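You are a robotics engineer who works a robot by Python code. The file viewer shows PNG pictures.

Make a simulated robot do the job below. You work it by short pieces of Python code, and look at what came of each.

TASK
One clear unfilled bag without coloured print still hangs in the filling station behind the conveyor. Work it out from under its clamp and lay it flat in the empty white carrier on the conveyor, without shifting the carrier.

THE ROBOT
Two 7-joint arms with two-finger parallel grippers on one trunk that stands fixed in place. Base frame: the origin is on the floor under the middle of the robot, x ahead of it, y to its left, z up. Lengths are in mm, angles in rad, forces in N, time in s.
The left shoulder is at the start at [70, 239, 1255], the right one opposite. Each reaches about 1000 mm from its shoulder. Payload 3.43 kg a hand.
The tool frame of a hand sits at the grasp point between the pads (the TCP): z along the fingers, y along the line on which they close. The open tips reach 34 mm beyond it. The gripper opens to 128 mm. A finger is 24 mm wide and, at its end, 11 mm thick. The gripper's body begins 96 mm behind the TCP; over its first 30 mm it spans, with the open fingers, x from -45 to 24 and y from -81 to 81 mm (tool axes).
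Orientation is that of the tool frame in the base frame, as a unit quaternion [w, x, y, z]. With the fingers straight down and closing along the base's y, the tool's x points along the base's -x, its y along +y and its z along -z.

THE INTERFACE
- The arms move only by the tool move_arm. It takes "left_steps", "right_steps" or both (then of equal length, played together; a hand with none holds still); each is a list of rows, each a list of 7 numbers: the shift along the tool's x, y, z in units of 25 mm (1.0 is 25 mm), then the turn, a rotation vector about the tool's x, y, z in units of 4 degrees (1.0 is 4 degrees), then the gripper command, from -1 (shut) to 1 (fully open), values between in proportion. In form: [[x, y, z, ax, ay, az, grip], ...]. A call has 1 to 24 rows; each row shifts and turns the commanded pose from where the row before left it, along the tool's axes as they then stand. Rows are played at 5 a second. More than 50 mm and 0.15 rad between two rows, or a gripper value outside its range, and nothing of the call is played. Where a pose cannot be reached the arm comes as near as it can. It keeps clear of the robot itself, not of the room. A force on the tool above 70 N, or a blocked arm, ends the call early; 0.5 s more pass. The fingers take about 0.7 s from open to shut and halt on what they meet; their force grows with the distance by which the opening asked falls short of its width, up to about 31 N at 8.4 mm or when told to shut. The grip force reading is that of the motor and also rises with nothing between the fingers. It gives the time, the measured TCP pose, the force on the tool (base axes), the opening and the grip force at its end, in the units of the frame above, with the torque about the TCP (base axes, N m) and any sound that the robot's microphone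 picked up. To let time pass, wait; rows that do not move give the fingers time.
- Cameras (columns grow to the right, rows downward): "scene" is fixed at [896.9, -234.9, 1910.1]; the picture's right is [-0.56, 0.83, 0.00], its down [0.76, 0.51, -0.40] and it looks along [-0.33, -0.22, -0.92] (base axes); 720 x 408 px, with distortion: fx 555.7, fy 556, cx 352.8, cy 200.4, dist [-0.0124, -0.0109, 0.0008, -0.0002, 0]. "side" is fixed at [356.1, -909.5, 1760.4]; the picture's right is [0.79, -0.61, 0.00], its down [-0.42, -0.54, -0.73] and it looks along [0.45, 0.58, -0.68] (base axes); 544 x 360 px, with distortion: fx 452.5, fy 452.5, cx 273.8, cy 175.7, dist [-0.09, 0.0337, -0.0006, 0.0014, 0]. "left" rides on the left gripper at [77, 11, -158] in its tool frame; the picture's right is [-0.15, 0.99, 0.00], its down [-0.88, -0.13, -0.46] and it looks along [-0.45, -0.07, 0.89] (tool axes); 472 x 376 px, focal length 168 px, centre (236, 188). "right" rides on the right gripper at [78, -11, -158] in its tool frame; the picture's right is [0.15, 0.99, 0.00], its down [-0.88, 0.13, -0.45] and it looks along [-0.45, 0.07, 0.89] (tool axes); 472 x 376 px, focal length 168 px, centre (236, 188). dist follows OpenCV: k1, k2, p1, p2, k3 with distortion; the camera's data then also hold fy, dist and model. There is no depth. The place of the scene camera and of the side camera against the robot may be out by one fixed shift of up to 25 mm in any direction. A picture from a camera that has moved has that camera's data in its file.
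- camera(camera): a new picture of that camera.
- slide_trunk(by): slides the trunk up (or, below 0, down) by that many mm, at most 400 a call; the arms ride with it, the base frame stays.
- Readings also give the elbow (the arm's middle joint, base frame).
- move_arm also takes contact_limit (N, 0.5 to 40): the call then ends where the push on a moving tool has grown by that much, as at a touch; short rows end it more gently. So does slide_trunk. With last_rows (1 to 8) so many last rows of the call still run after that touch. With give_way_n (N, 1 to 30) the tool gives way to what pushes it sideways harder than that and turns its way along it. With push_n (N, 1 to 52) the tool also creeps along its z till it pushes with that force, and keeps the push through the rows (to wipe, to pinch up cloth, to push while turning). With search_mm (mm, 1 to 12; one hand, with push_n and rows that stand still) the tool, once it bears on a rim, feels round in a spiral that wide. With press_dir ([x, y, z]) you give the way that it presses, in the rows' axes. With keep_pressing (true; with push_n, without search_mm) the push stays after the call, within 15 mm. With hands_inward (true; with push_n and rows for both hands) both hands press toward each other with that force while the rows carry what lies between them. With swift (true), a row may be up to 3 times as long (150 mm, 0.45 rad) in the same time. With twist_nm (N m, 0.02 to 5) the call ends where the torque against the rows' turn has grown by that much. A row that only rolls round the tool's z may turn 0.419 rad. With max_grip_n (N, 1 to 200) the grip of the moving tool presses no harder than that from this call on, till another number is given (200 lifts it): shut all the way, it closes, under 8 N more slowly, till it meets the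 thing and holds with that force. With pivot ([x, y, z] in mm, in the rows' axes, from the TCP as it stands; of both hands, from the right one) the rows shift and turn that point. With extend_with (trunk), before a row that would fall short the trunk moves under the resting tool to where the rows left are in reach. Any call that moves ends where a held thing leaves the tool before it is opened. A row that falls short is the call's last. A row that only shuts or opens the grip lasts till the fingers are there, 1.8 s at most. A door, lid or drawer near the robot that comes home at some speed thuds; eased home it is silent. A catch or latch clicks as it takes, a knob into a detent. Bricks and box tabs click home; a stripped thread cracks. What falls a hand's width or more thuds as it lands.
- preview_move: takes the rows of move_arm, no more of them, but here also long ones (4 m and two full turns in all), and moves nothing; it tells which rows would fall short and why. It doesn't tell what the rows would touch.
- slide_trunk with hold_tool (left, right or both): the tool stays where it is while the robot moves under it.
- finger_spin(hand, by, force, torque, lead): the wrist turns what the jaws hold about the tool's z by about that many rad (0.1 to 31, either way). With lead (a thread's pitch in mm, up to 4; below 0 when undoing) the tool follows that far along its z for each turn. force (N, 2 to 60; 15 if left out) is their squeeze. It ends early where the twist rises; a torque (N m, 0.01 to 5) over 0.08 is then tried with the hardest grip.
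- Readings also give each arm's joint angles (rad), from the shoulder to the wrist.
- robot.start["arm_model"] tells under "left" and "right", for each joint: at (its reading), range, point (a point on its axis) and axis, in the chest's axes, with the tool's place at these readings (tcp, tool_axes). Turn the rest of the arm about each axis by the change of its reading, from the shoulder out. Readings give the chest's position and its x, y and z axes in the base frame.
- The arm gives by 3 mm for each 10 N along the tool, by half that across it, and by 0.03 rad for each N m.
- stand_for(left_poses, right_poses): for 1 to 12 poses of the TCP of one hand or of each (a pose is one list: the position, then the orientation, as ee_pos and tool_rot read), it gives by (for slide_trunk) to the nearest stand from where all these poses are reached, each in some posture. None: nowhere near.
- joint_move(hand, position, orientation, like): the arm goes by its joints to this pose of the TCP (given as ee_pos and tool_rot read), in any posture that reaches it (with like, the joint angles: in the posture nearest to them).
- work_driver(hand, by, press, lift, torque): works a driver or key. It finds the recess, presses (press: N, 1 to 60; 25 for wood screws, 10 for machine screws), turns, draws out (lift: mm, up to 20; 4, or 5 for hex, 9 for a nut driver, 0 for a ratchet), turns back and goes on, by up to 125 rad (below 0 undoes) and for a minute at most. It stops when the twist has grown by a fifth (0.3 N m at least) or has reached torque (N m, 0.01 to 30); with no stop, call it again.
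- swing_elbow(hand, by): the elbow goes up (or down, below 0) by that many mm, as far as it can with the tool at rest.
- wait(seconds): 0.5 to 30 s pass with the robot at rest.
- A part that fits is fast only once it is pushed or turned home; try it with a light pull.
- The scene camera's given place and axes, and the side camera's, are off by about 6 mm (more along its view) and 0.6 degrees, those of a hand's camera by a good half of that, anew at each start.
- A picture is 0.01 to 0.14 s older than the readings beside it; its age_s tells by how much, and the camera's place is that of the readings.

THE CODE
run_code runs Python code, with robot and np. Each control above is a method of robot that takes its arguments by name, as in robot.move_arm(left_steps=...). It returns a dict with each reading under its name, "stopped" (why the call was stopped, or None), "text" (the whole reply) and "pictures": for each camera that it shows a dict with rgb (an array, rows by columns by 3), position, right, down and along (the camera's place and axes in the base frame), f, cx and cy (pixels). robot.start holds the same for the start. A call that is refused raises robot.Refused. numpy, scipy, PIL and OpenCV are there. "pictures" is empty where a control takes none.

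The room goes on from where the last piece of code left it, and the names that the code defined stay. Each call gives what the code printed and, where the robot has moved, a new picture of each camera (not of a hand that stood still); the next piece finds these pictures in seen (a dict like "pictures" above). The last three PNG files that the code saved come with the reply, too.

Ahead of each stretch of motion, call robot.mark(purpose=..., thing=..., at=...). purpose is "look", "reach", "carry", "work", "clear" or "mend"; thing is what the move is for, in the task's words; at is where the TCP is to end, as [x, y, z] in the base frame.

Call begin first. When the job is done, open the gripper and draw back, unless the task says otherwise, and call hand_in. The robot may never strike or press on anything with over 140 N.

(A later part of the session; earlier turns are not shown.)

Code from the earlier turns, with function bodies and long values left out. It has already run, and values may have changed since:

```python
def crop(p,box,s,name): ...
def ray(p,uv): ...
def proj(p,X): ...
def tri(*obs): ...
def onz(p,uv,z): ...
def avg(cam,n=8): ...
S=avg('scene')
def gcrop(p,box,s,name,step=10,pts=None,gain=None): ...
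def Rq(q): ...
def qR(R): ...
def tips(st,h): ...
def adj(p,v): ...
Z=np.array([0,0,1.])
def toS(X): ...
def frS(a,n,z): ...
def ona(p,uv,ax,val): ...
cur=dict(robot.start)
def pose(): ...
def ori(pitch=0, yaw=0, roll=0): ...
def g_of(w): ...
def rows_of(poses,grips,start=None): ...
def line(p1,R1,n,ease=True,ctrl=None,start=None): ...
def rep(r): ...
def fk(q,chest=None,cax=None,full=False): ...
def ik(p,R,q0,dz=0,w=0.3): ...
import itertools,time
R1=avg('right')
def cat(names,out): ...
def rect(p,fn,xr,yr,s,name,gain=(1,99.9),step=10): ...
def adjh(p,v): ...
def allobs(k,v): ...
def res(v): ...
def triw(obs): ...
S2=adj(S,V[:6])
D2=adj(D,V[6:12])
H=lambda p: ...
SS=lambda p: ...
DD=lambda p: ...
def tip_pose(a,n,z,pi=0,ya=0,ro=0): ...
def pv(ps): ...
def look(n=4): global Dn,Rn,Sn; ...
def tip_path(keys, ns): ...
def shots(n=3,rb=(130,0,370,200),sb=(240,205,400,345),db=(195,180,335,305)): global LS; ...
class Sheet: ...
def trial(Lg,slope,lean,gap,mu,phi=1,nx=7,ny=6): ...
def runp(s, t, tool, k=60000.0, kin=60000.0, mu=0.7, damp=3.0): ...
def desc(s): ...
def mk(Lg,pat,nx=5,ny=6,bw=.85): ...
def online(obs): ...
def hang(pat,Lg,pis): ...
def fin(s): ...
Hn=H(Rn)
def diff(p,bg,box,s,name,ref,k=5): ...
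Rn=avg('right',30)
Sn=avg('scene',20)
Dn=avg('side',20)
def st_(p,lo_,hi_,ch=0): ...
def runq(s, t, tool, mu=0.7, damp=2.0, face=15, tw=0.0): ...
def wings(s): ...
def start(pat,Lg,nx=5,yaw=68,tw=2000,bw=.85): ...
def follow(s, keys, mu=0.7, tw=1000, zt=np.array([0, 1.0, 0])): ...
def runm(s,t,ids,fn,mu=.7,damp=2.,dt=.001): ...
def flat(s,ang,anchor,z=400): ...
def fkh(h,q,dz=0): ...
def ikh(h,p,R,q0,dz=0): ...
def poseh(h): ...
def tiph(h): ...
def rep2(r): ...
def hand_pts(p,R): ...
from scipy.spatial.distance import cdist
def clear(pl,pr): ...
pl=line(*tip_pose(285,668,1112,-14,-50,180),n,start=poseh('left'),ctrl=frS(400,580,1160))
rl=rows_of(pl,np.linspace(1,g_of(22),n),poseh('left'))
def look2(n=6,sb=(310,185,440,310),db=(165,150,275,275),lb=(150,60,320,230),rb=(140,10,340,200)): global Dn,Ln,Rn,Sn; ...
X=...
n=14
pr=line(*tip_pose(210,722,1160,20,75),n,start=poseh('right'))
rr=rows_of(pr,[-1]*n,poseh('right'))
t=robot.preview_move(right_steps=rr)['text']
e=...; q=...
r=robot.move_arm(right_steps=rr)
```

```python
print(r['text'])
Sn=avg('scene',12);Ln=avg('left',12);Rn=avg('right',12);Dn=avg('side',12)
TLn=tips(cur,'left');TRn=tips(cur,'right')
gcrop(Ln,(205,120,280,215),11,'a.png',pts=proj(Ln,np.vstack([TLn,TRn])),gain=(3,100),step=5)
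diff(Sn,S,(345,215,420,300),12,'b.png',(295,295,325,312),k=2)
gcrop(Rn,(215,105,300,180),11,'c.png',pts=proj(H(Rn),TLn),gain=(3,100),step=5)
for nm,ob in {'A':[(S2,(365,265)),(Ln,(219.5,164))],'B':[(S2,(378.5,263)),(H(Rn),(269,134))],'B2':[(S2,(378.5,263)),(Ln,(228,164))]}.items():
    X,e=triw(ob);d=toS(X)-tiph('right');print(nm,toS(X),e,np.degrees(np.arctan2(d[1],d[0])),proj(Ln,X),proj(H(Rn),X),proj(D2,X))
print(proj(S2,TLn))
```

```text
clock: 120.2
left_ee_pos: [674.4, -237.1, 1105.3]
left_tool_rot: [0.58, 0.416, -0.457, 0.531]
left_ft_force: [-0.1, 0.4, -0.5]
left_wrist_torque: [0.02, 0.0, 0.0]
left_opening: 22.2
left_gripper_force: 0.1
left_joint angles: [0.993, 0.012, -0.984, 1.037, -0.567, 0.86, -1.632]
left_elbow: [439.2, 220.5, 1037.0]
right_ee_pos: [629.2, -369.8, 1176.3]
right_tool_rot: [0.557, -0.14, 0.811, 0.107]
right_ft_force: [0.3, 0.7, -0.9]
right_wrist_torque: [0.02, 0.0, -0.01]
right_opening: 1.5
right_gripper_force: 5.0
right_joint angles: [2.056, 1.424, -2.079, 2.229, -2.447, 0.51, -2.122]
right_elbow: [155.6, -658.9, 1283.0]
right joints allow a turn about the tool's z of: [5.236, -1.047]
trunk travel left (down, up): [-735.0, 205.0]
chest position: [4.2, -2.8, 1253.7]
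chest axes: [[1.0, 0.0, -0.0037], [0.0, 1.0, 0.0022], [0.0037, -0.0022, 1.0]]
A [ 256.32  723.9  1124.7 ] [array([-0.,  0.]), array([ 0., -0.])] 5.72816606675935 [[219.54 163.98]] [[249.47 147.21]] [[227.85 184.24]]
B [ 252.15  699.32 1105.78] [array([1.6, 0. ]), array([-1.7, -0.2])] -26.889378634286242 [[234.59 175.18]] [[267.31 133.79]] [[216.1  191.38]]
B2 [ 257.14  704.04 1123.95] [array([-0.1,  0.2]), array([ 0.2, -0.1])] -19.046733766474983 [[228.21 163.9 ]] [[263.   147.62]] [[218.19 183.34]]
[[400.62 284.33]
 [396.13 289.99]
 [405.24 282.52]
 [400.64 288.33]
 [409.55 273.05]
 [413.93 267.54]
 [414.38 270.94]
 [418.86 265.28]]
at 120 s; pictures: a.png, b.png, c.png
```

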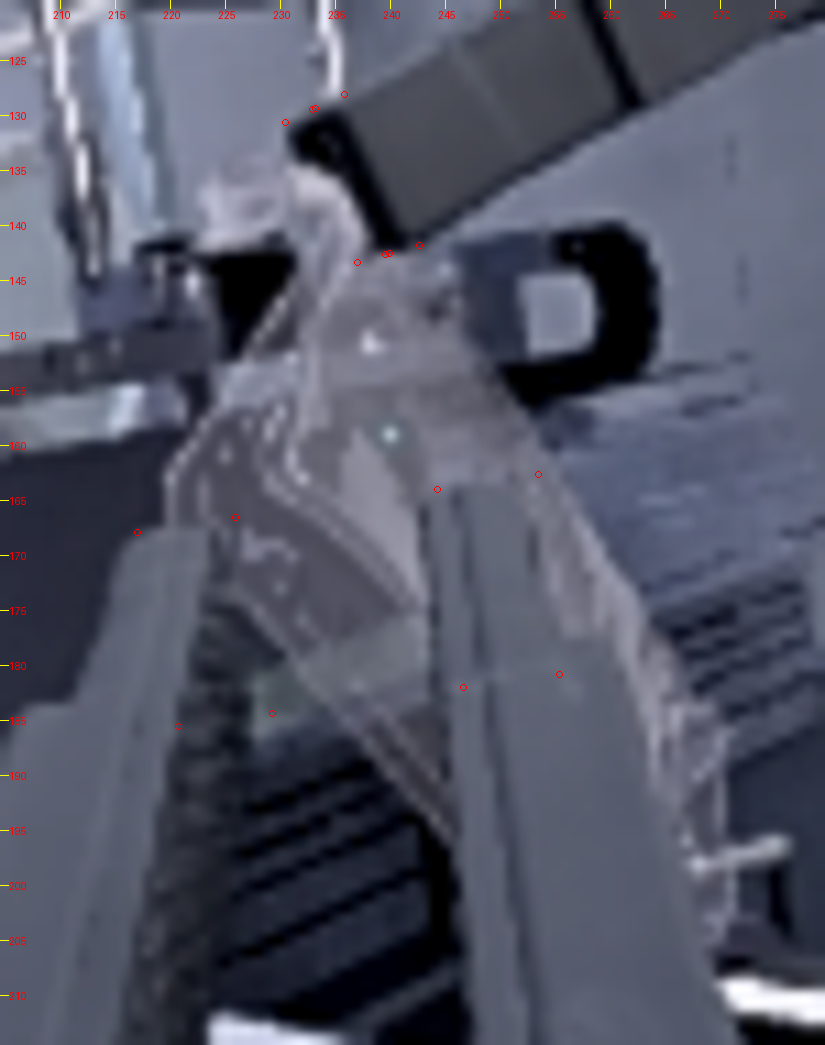

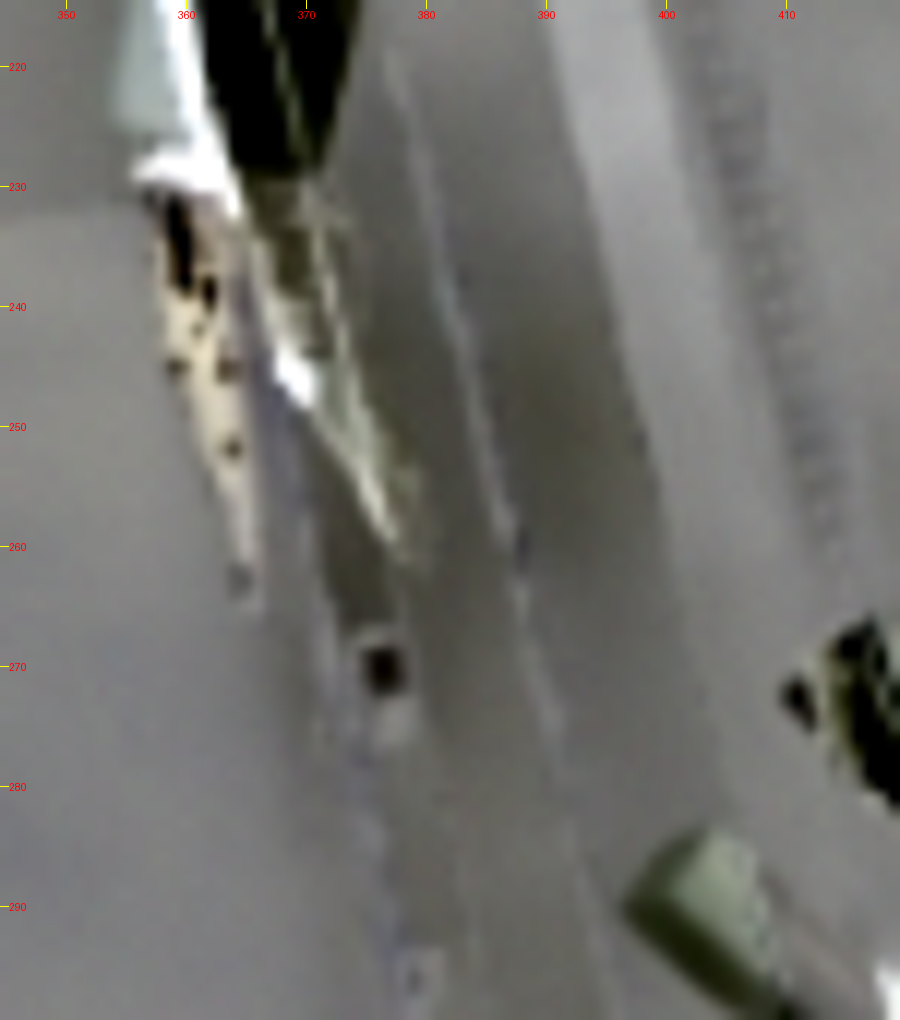

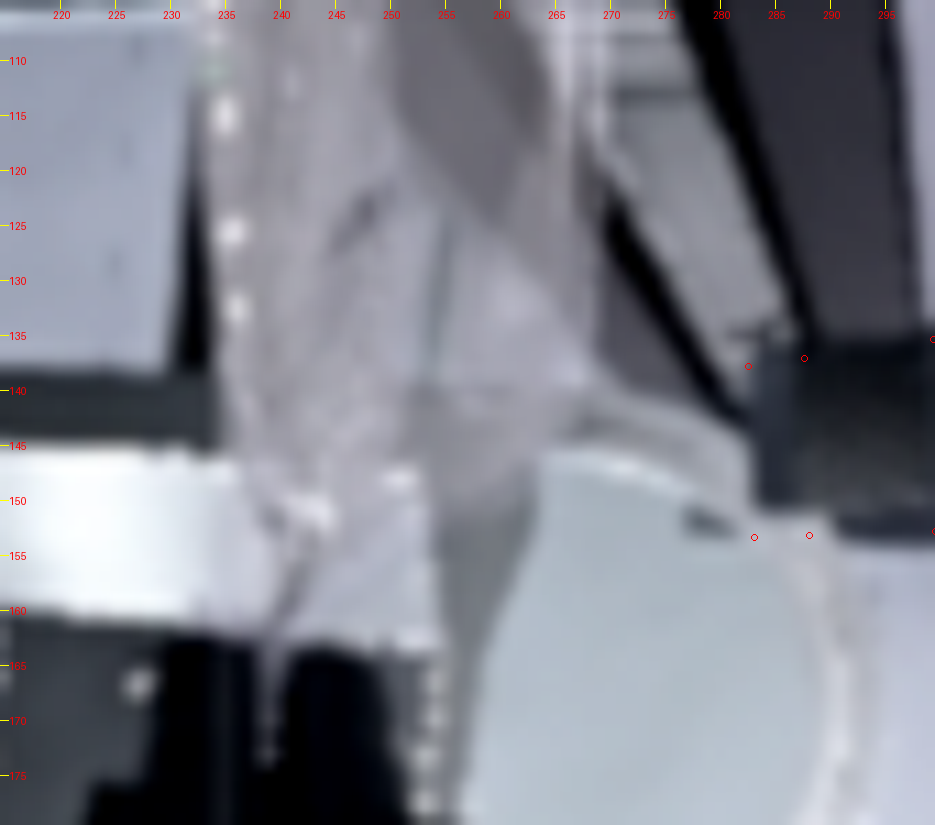

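```python
Rl=ori(-14,-50,180);tg=frS(238.2,710.2,1125.5)-34*Rl[:,2];via=tg-34*Rl[:,2]
pl=line(via,Rl,3,ease=False,start=poseh('left'))+line(tg,Rl,5,ease=False,start=(via,Rl))
rl=rows_of(pl,[g_of(22)]*8,poseh('left'));t=robot.preview_move(left_steps=rl)['text'];print(t)
assert 'every' in t
robot.mark(purpose="mend",thing="clear unfilled bag",at=[float(x) for x in tg])
r=robot.move_arm(left_steps=rl);rep2(r)
look2(6,sb=(335,205,425,300),lb=(185,100,300,230),rb=(190,60,320,190))
```

```text
every row is in reach
stop None t 122.8
left tip [ 238.45  710.33 1124.98] pitch -14.1 yaw -49.5 F [ 0.78  0.21 -0.2 ] open 22.2 gf 0.5 [1.038, -0.117, -1.004, 0.904, -0.546, 0.831, -1.674] [ 427.  197. 1056.]
right tip [ 212.18  719.58 1164.06] pitch 20.9 yaw 65.5 F [-0.42 -0.28  0.6 ] open 1.5 gf 5.3 [2.056, 1.424, -2.079, 2.229, -2.449, 0.511, -2.121] [-355.  578. 1284.]
at 123 s; pictures: scene, left, side, a.png, b.png
```

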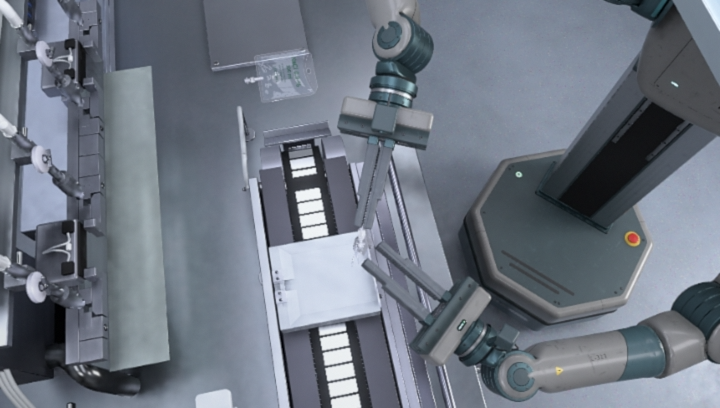

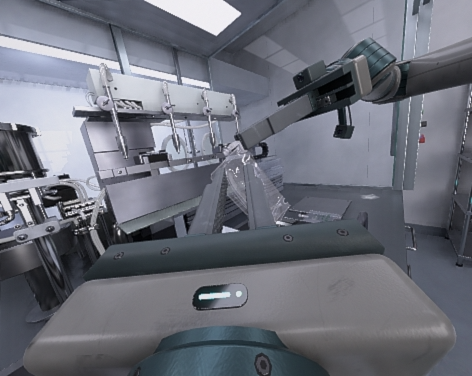

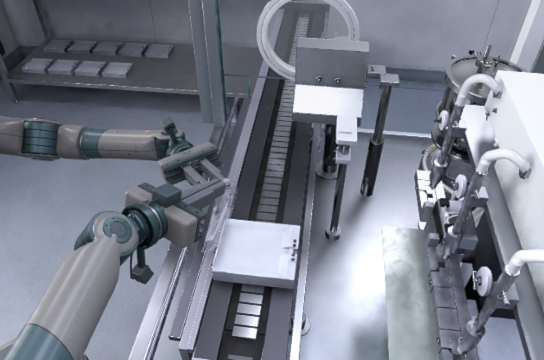

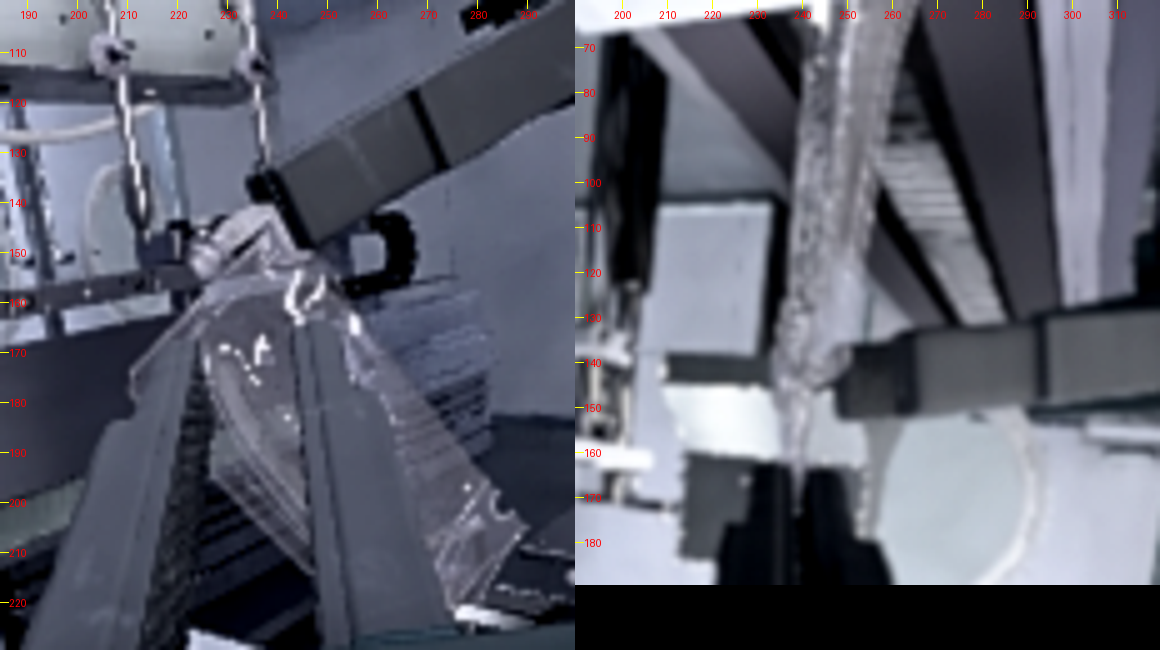

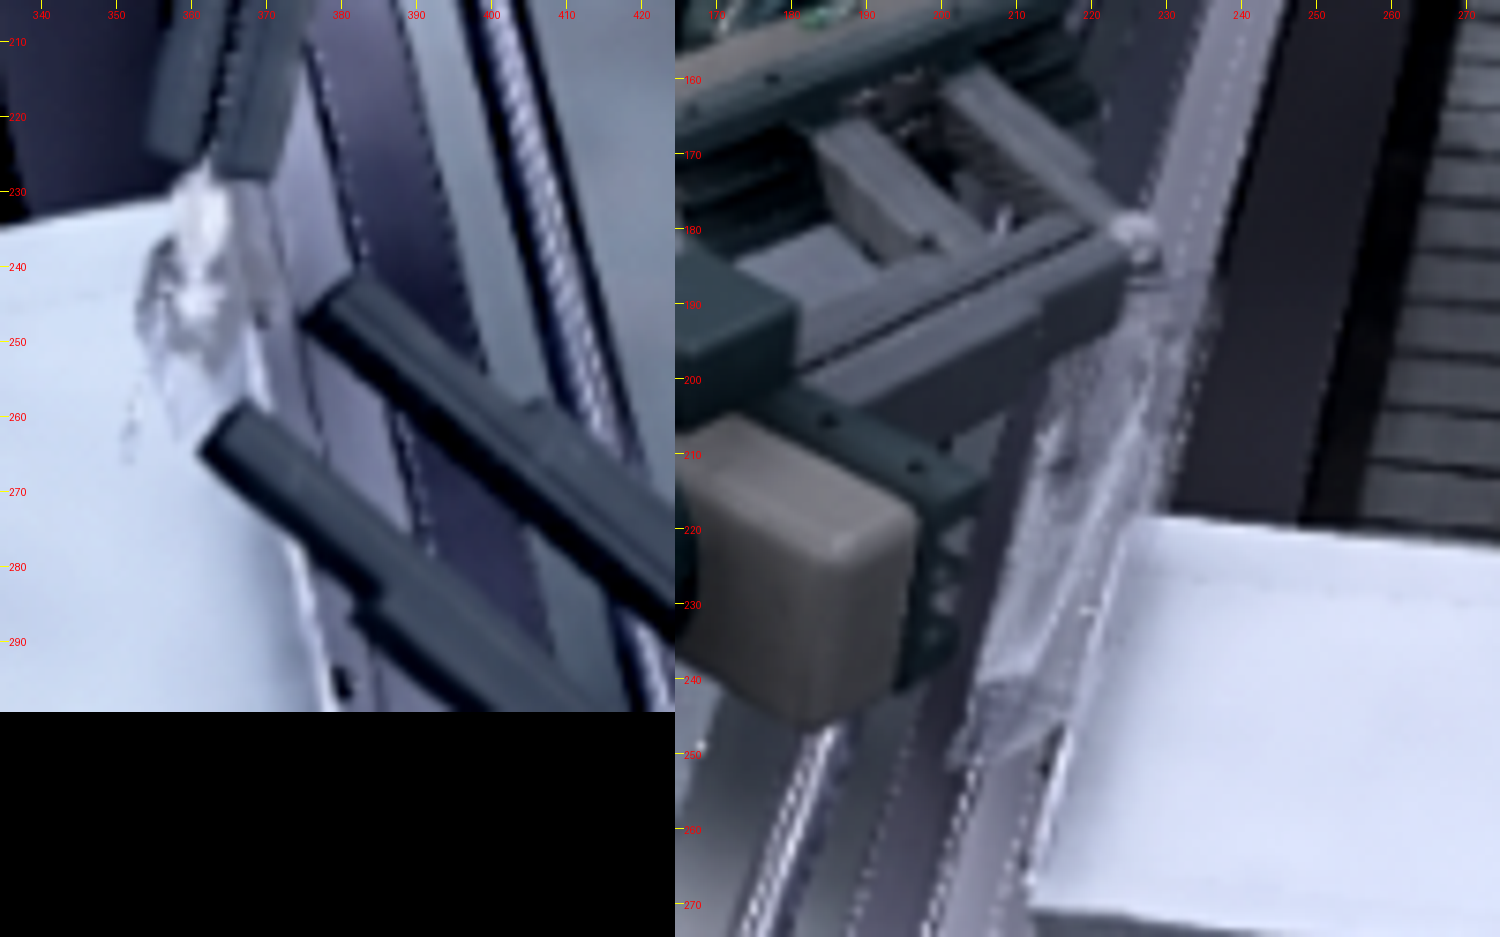

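```python
def mv(h,keys,ns,grips,purpose='mend',**k):
    ps=[];st_=poseh(h)
    for (p,R),n_ in zip(keys,ns):
        ps+=line(p,R,n_,ease=False,start=st_);st_=(p,R)
    if np.isscalar(grips):grips=[grips]*len(ps)
    rows=rows_of(ps,grips,poseh(h));t=robot.preview_move(**{h+'_steps':rows})['text']
    assert 'every' in t,t
    robot.mark(purpose=purpose,thing="clear unfilled bag",at=[float(x) for x in ps[-1][0]])
    r=robot.move_arm(**{h+'_steps':rows},**k);rep2(r);return r
r=mv('left',[tip_pose(255,700,1120.5,-14,-51,180)],[4],g_of(22))
time.sleep(1.5)
def look3(n=8):
    global Rn,Sn,Dn,Ln
    Sn=avg('scene',n);Ln=avg('left',n);Rn=avg('right',n)
    gcrop(Ln,(200,120,275,215),10,'c1.png',gain=(3,100),step=5);gcrop(Sn,(340,215,410,295),12,'c2.png',gain=(3,100),step=5);cat(['c1.png','c2.png'],'a.png')
look3()
```

```text
stop None t 124.6
left tip [ 256.28  700.11 1120.04] pitch -13.8 yaw -51.0 F [ 0.   -0.28  0.2 ] open 22.2 gf 0.1 [1.044, -0.096, -0.995, 0.88, -0.541, 0.897, -1.679] [ 438.  192. 1055.]
right tip [ 212.39  719.5  1164.06] pitch 20.9 yaw 65.5 F [-0.35 -0.07 -0.8 ] open 1.5 gf 5.4 [2.056, 1.424, -2.079, 2.229, -2.447, 0.51, -2.121] [-355.  574. 1283.]
at 126 s; pictures: scene, left, side, a.png
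```

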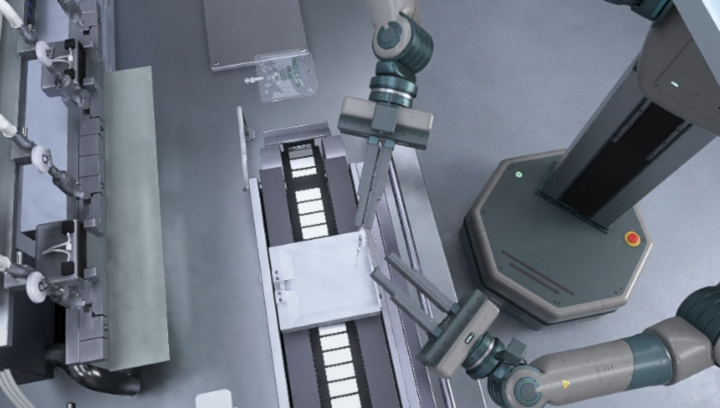

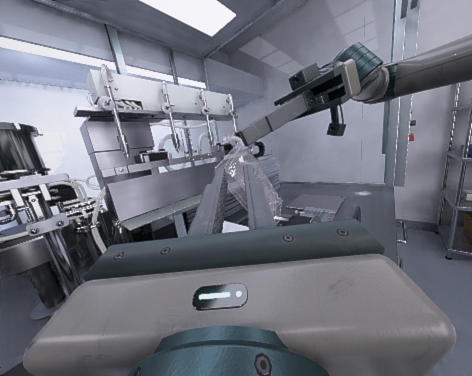

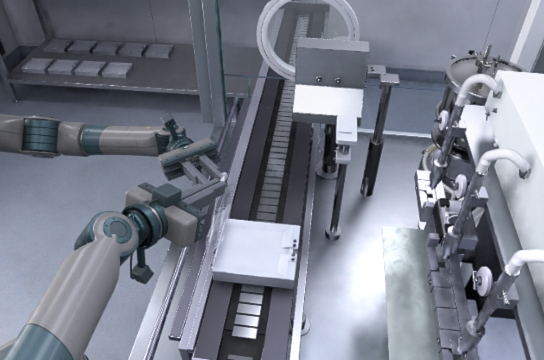

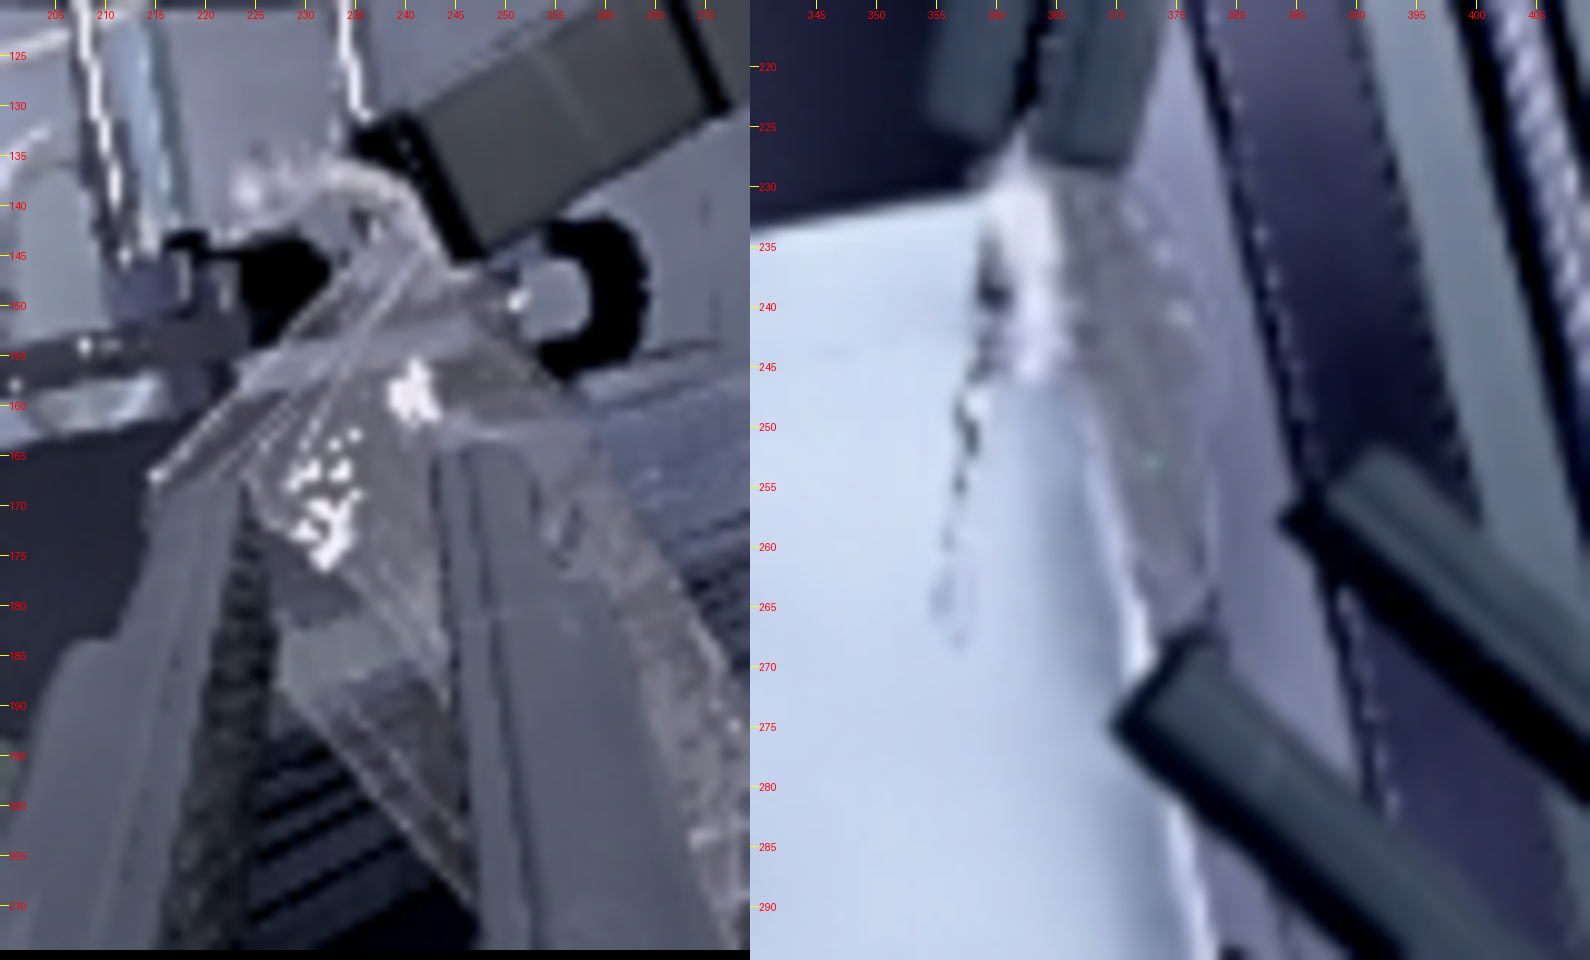

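```python
r=mv('left',[tip_pose(264,702,1119.5,-14,-51,180)],[2],g_of(22))
time.sleep(1.5);look3()
TLn=tips(cur,'left');print(np.array([toS(x) for x in TLn]),proj(S2,TLn))
```

```text
stop None t 127.1
left tip [ 262.69  701.98 1119.44] pitch -14.6 yaw -51.1 F [ 0.35  0.35 -0.1 ] open 22.2 gf 0.1 [1.047, -0.105, -0.981, 0.843, -0.532, 0.927, -1.695] [ 434.  198. 1058.]
right tip [ 212.32  719.58 1164.06] pitch 20.9 yaw 65.5 F [ 0.28  0.57 -0.7 ] open 1.5 gf 5.3 [2.056, 1.424, -2.079, 2.229, -2.447, 0.51, -2.121] [-355.  574. 1283.]
[[ 267.32  712.51 1107.83]
 [ 274.23  721.07 1107.84]
 [ 272.01  708.71 1131.06]
 [ 278.92  717.27 1131.07]
 [ 253.37  695.24 1107.83]
 [ 246.46  686.68 1107.82]
 [ 258.05  691.44 1131.05]
 [ 251.14  682.89 1131.05]] [[373.69 273.97]
 [368.99 279.52]
 [377.67 272.12]
 [372.86 277.82]
 [383.04 262.91]
 [387.62 257.49]
 [387.26 260.76]
 [391.95 255.2 ]]
at 127 s; pictures: scene, left, side, a.png
```

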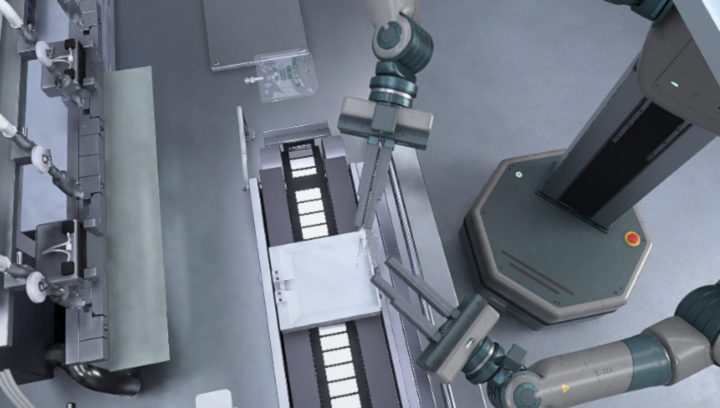

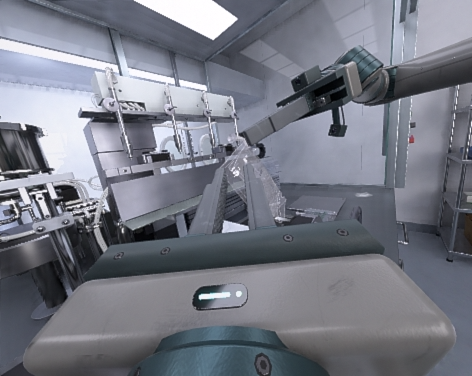

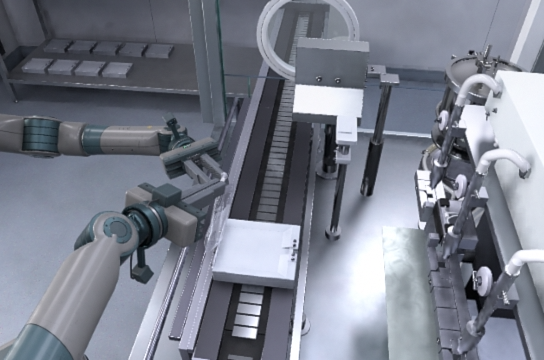

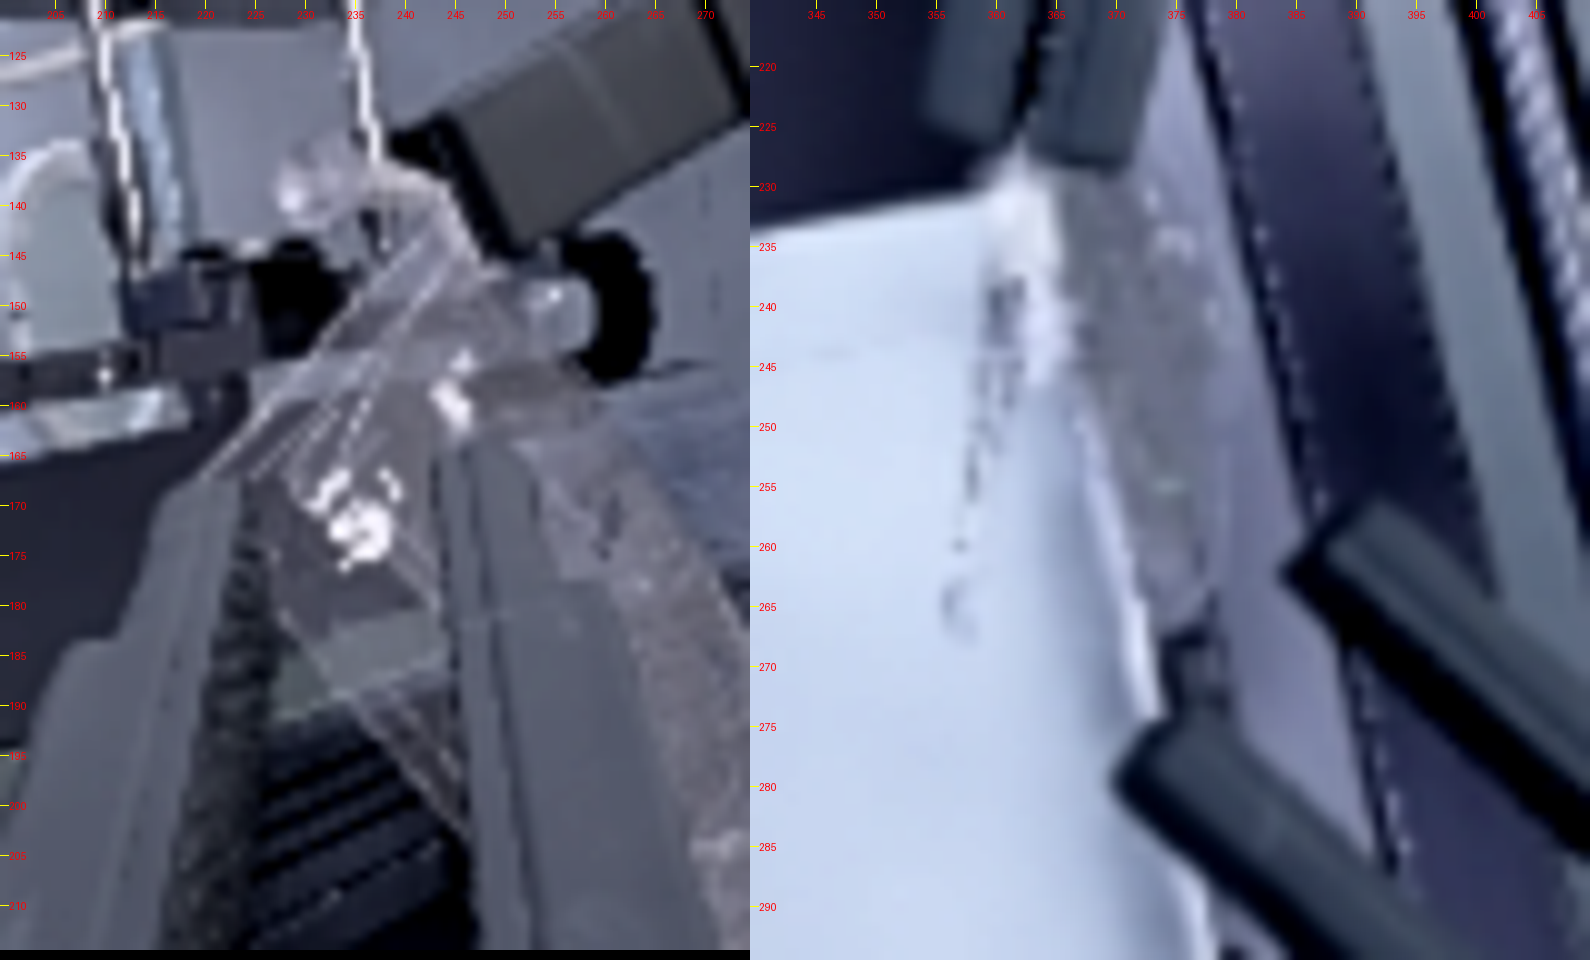

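```python
Sn=avg('scene',12);Ln=avg('left',12);Rn=avg('right',12)
diff(Sn,S,(340,225,400,295),13,'c1.png',(295,295,325,312),k=3);gcrop(Ln,(205,135,265,205),13,'c2.png',gain=(3,100),step=5);cat(['c1.png','c2.png'],'a.png')
gcrop(Rn,(205,70,300,180),9,'b.png',pts=proj(H(Rn),TLn),gain=(3,100),step=5)
for nm,ob in {'A':[(S2,(357,267.5)),(Ln,(217,170))],'B':[(S2,(373.5,266.5)),(Ln,(224.5,168))]}.items():
    X,e=triw(ob);d=toS(X)-tiph('right');print(nm,toS(X),e,np.degrees(np.arctan2(d[1],d[0])),proj(H(Rn),X))
```

```text
A [ 259.91  737.42 1127.01] [array([-0.6,  1.1]), array([ 1.1, -0.5])] 20.556352421320355 [[241.48 148.67]]
B [ 265.22  715.19 1130.19] [array([-1.2,  2.2]), array([ 2. , -0.9])] -4.733614124473664 [[256.34 152.31]]
at 127 s; pictures: a.png, b.png
```

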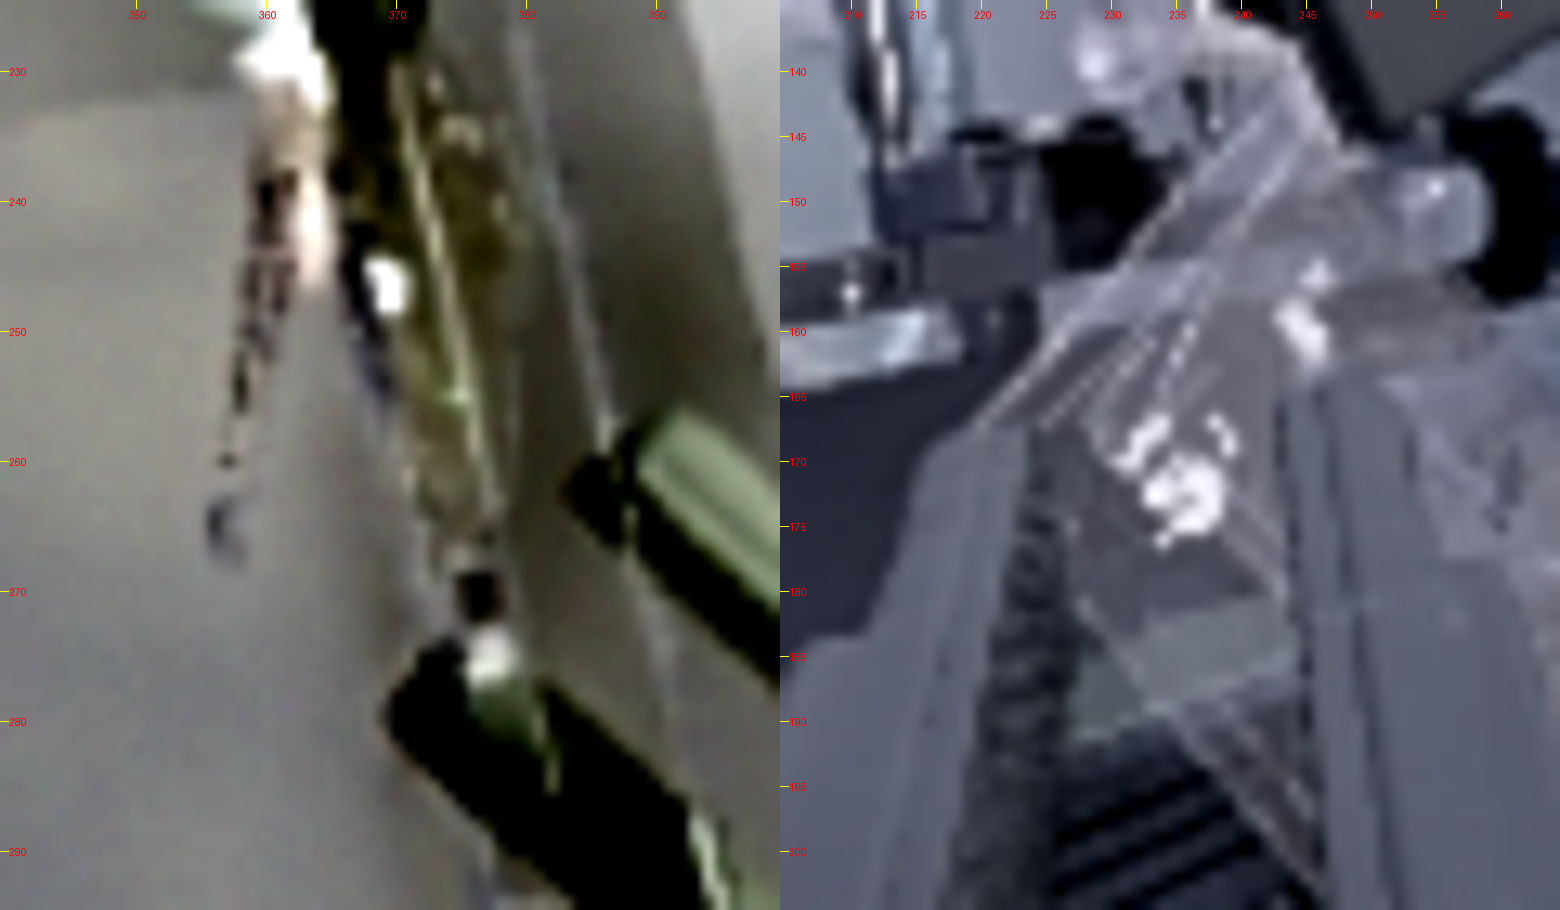

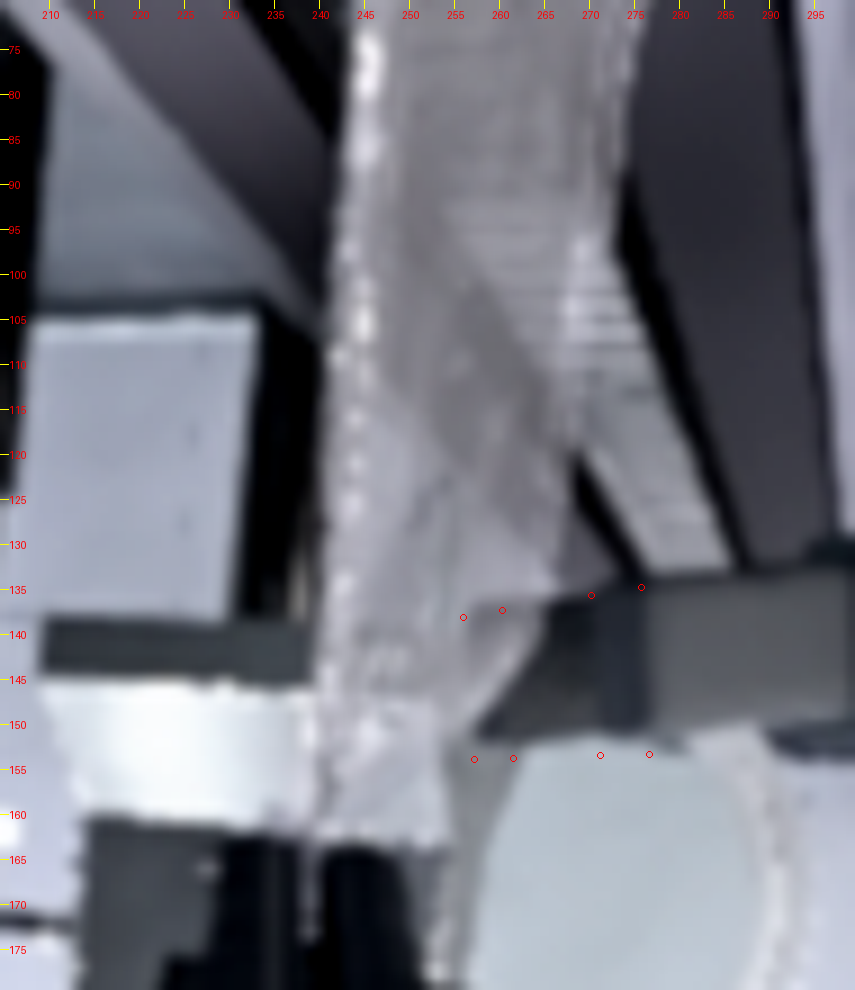

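```python
r=mv('left',[tip_pose(264.5,714,1122,-14,-51,180),tip_pose(263.5,714,1122,-14,-51,180),tip_pose(250,714,1124,-14,-51,180),tip_pose(237,712,1126,-14,-51,180)],[3,1,3,3],g_of(22))
time.sleep(1);look3();gcrop(Rn,(205,70,300,180),8,'b.png',gain=(3,100),step=5)
```

```text
stop None t 129.9
left tip [ 238.06  713.58 1126.48] pitch -13.7 yaw -51.1 F [ 0.21 -0.49  1.2 ] open 22.2 gf 0.1 [1.054, -0.136, -0.997, 0.853, -0.55, 0.88, -1.676] [ 424.  206. 1064.]
right tip [ 212.3   719.56 1164.1 ] pitch 20.9 yaw 65.7 F [ 0.64  0.07 -1.  ] open 1.5 gf 5.2 [2.056, 1.424, -2.079, 2.229, -2.447, 0.51, -2.121] [-353.  578. 1284.]
at 135 s; pictures: scene, left, side, a.png, b.png
```

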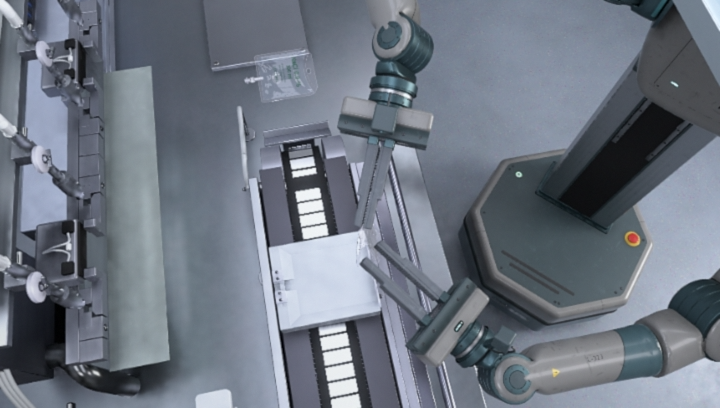

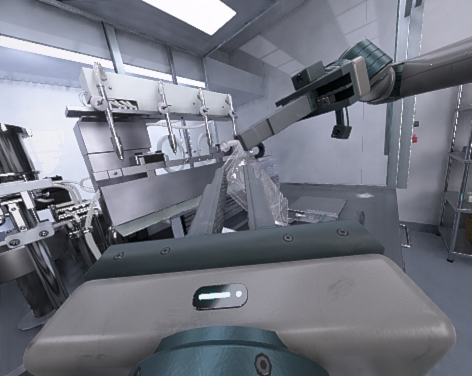

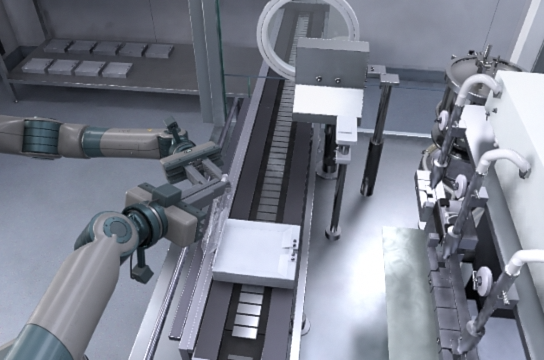

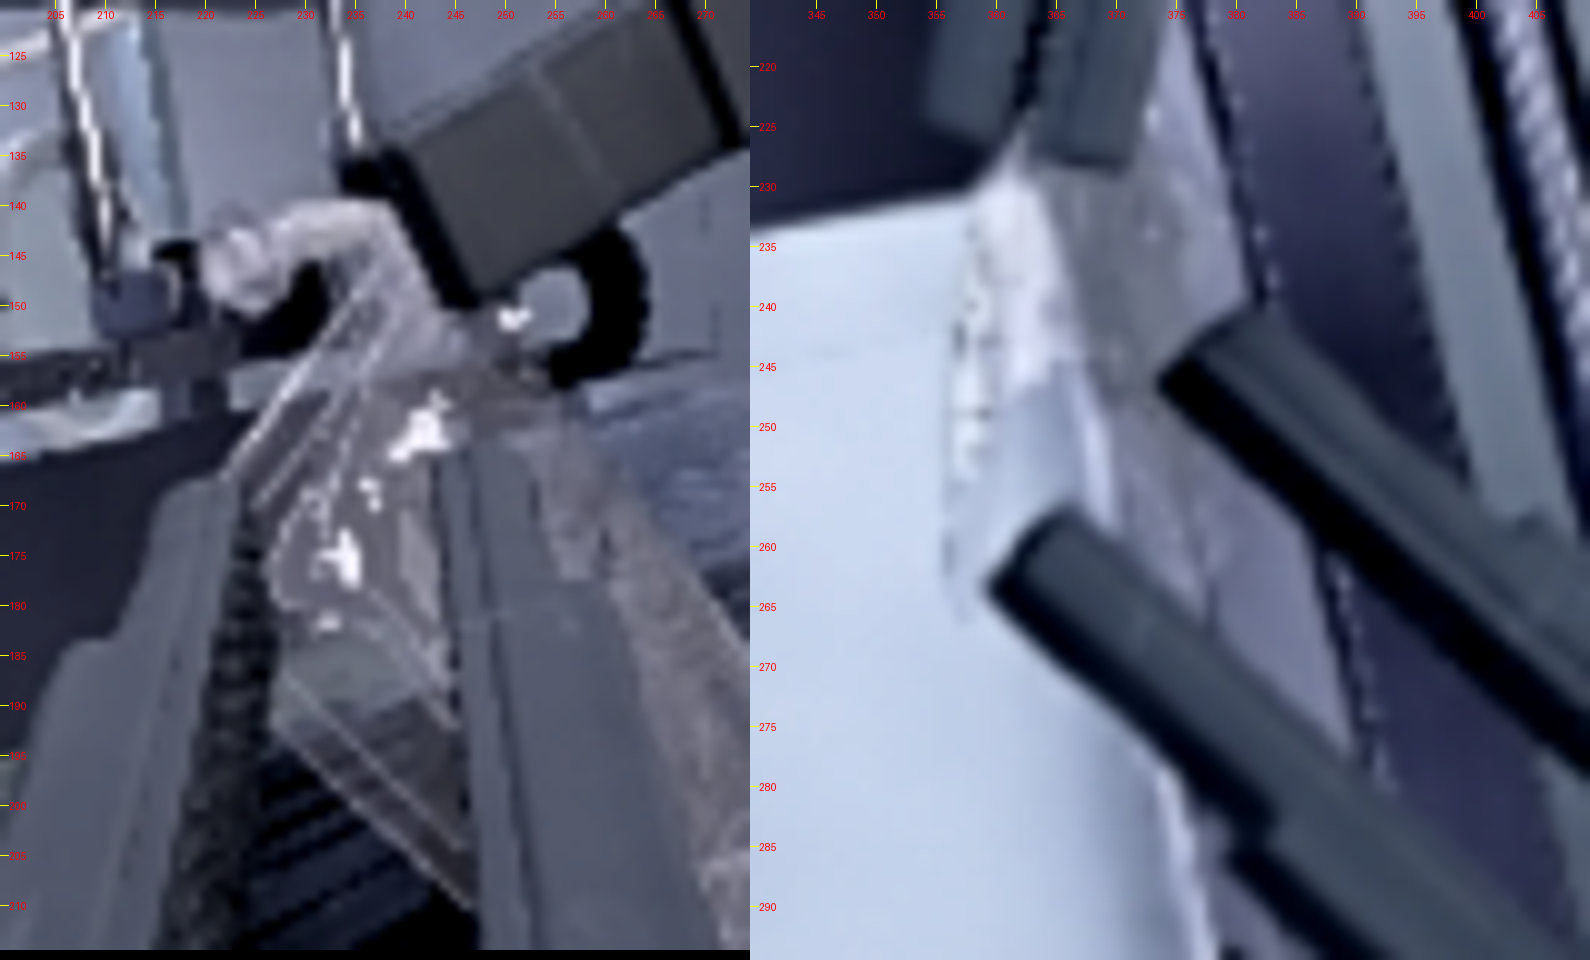

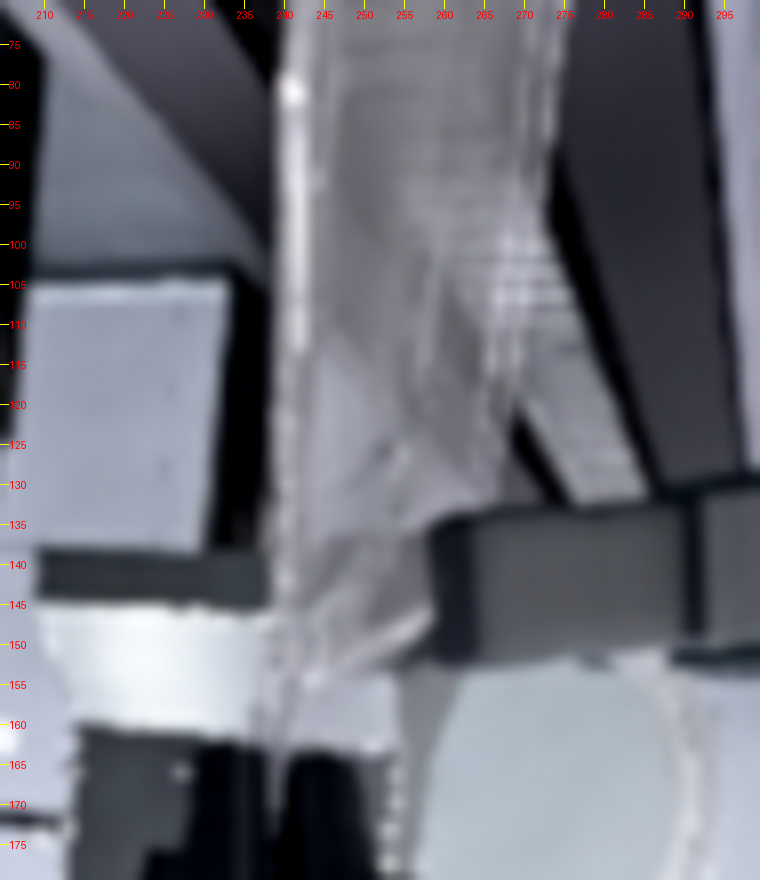

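```python
r=mv('left',[tip_pose(237.5,716.5,1126.5,-14,-51,180)],[2],-1,max_grip_n=15)
look3(4);gcrop(Rn,(195,10,310,180),6,'b.png',gain=(3,100))
```

```text
stop None t 140.0
left tip [ 237.47  715.5  1126.04] pitch -13.9 yaw -51.2 F [0.28 0.28 0.4 ] open 3.5 gf 0.1 [1.059, -0.148, -0.991, 0.824, -0.546, 0.895, -1.686] [ 418.  208. 1064.]
right tip [ 212.28  719.66 1164.24] pitch 20.8 yaw 65.5 F [0.35 0.92 0.6 ] open 1.5 gf 4.8 [2.056, 1.424, -2.079, 2.229, -2.449, 0.51, -2.121] [-353.  578. 1284.]
at 142 s; pictures: scene, left, side, a.png, b.png
```

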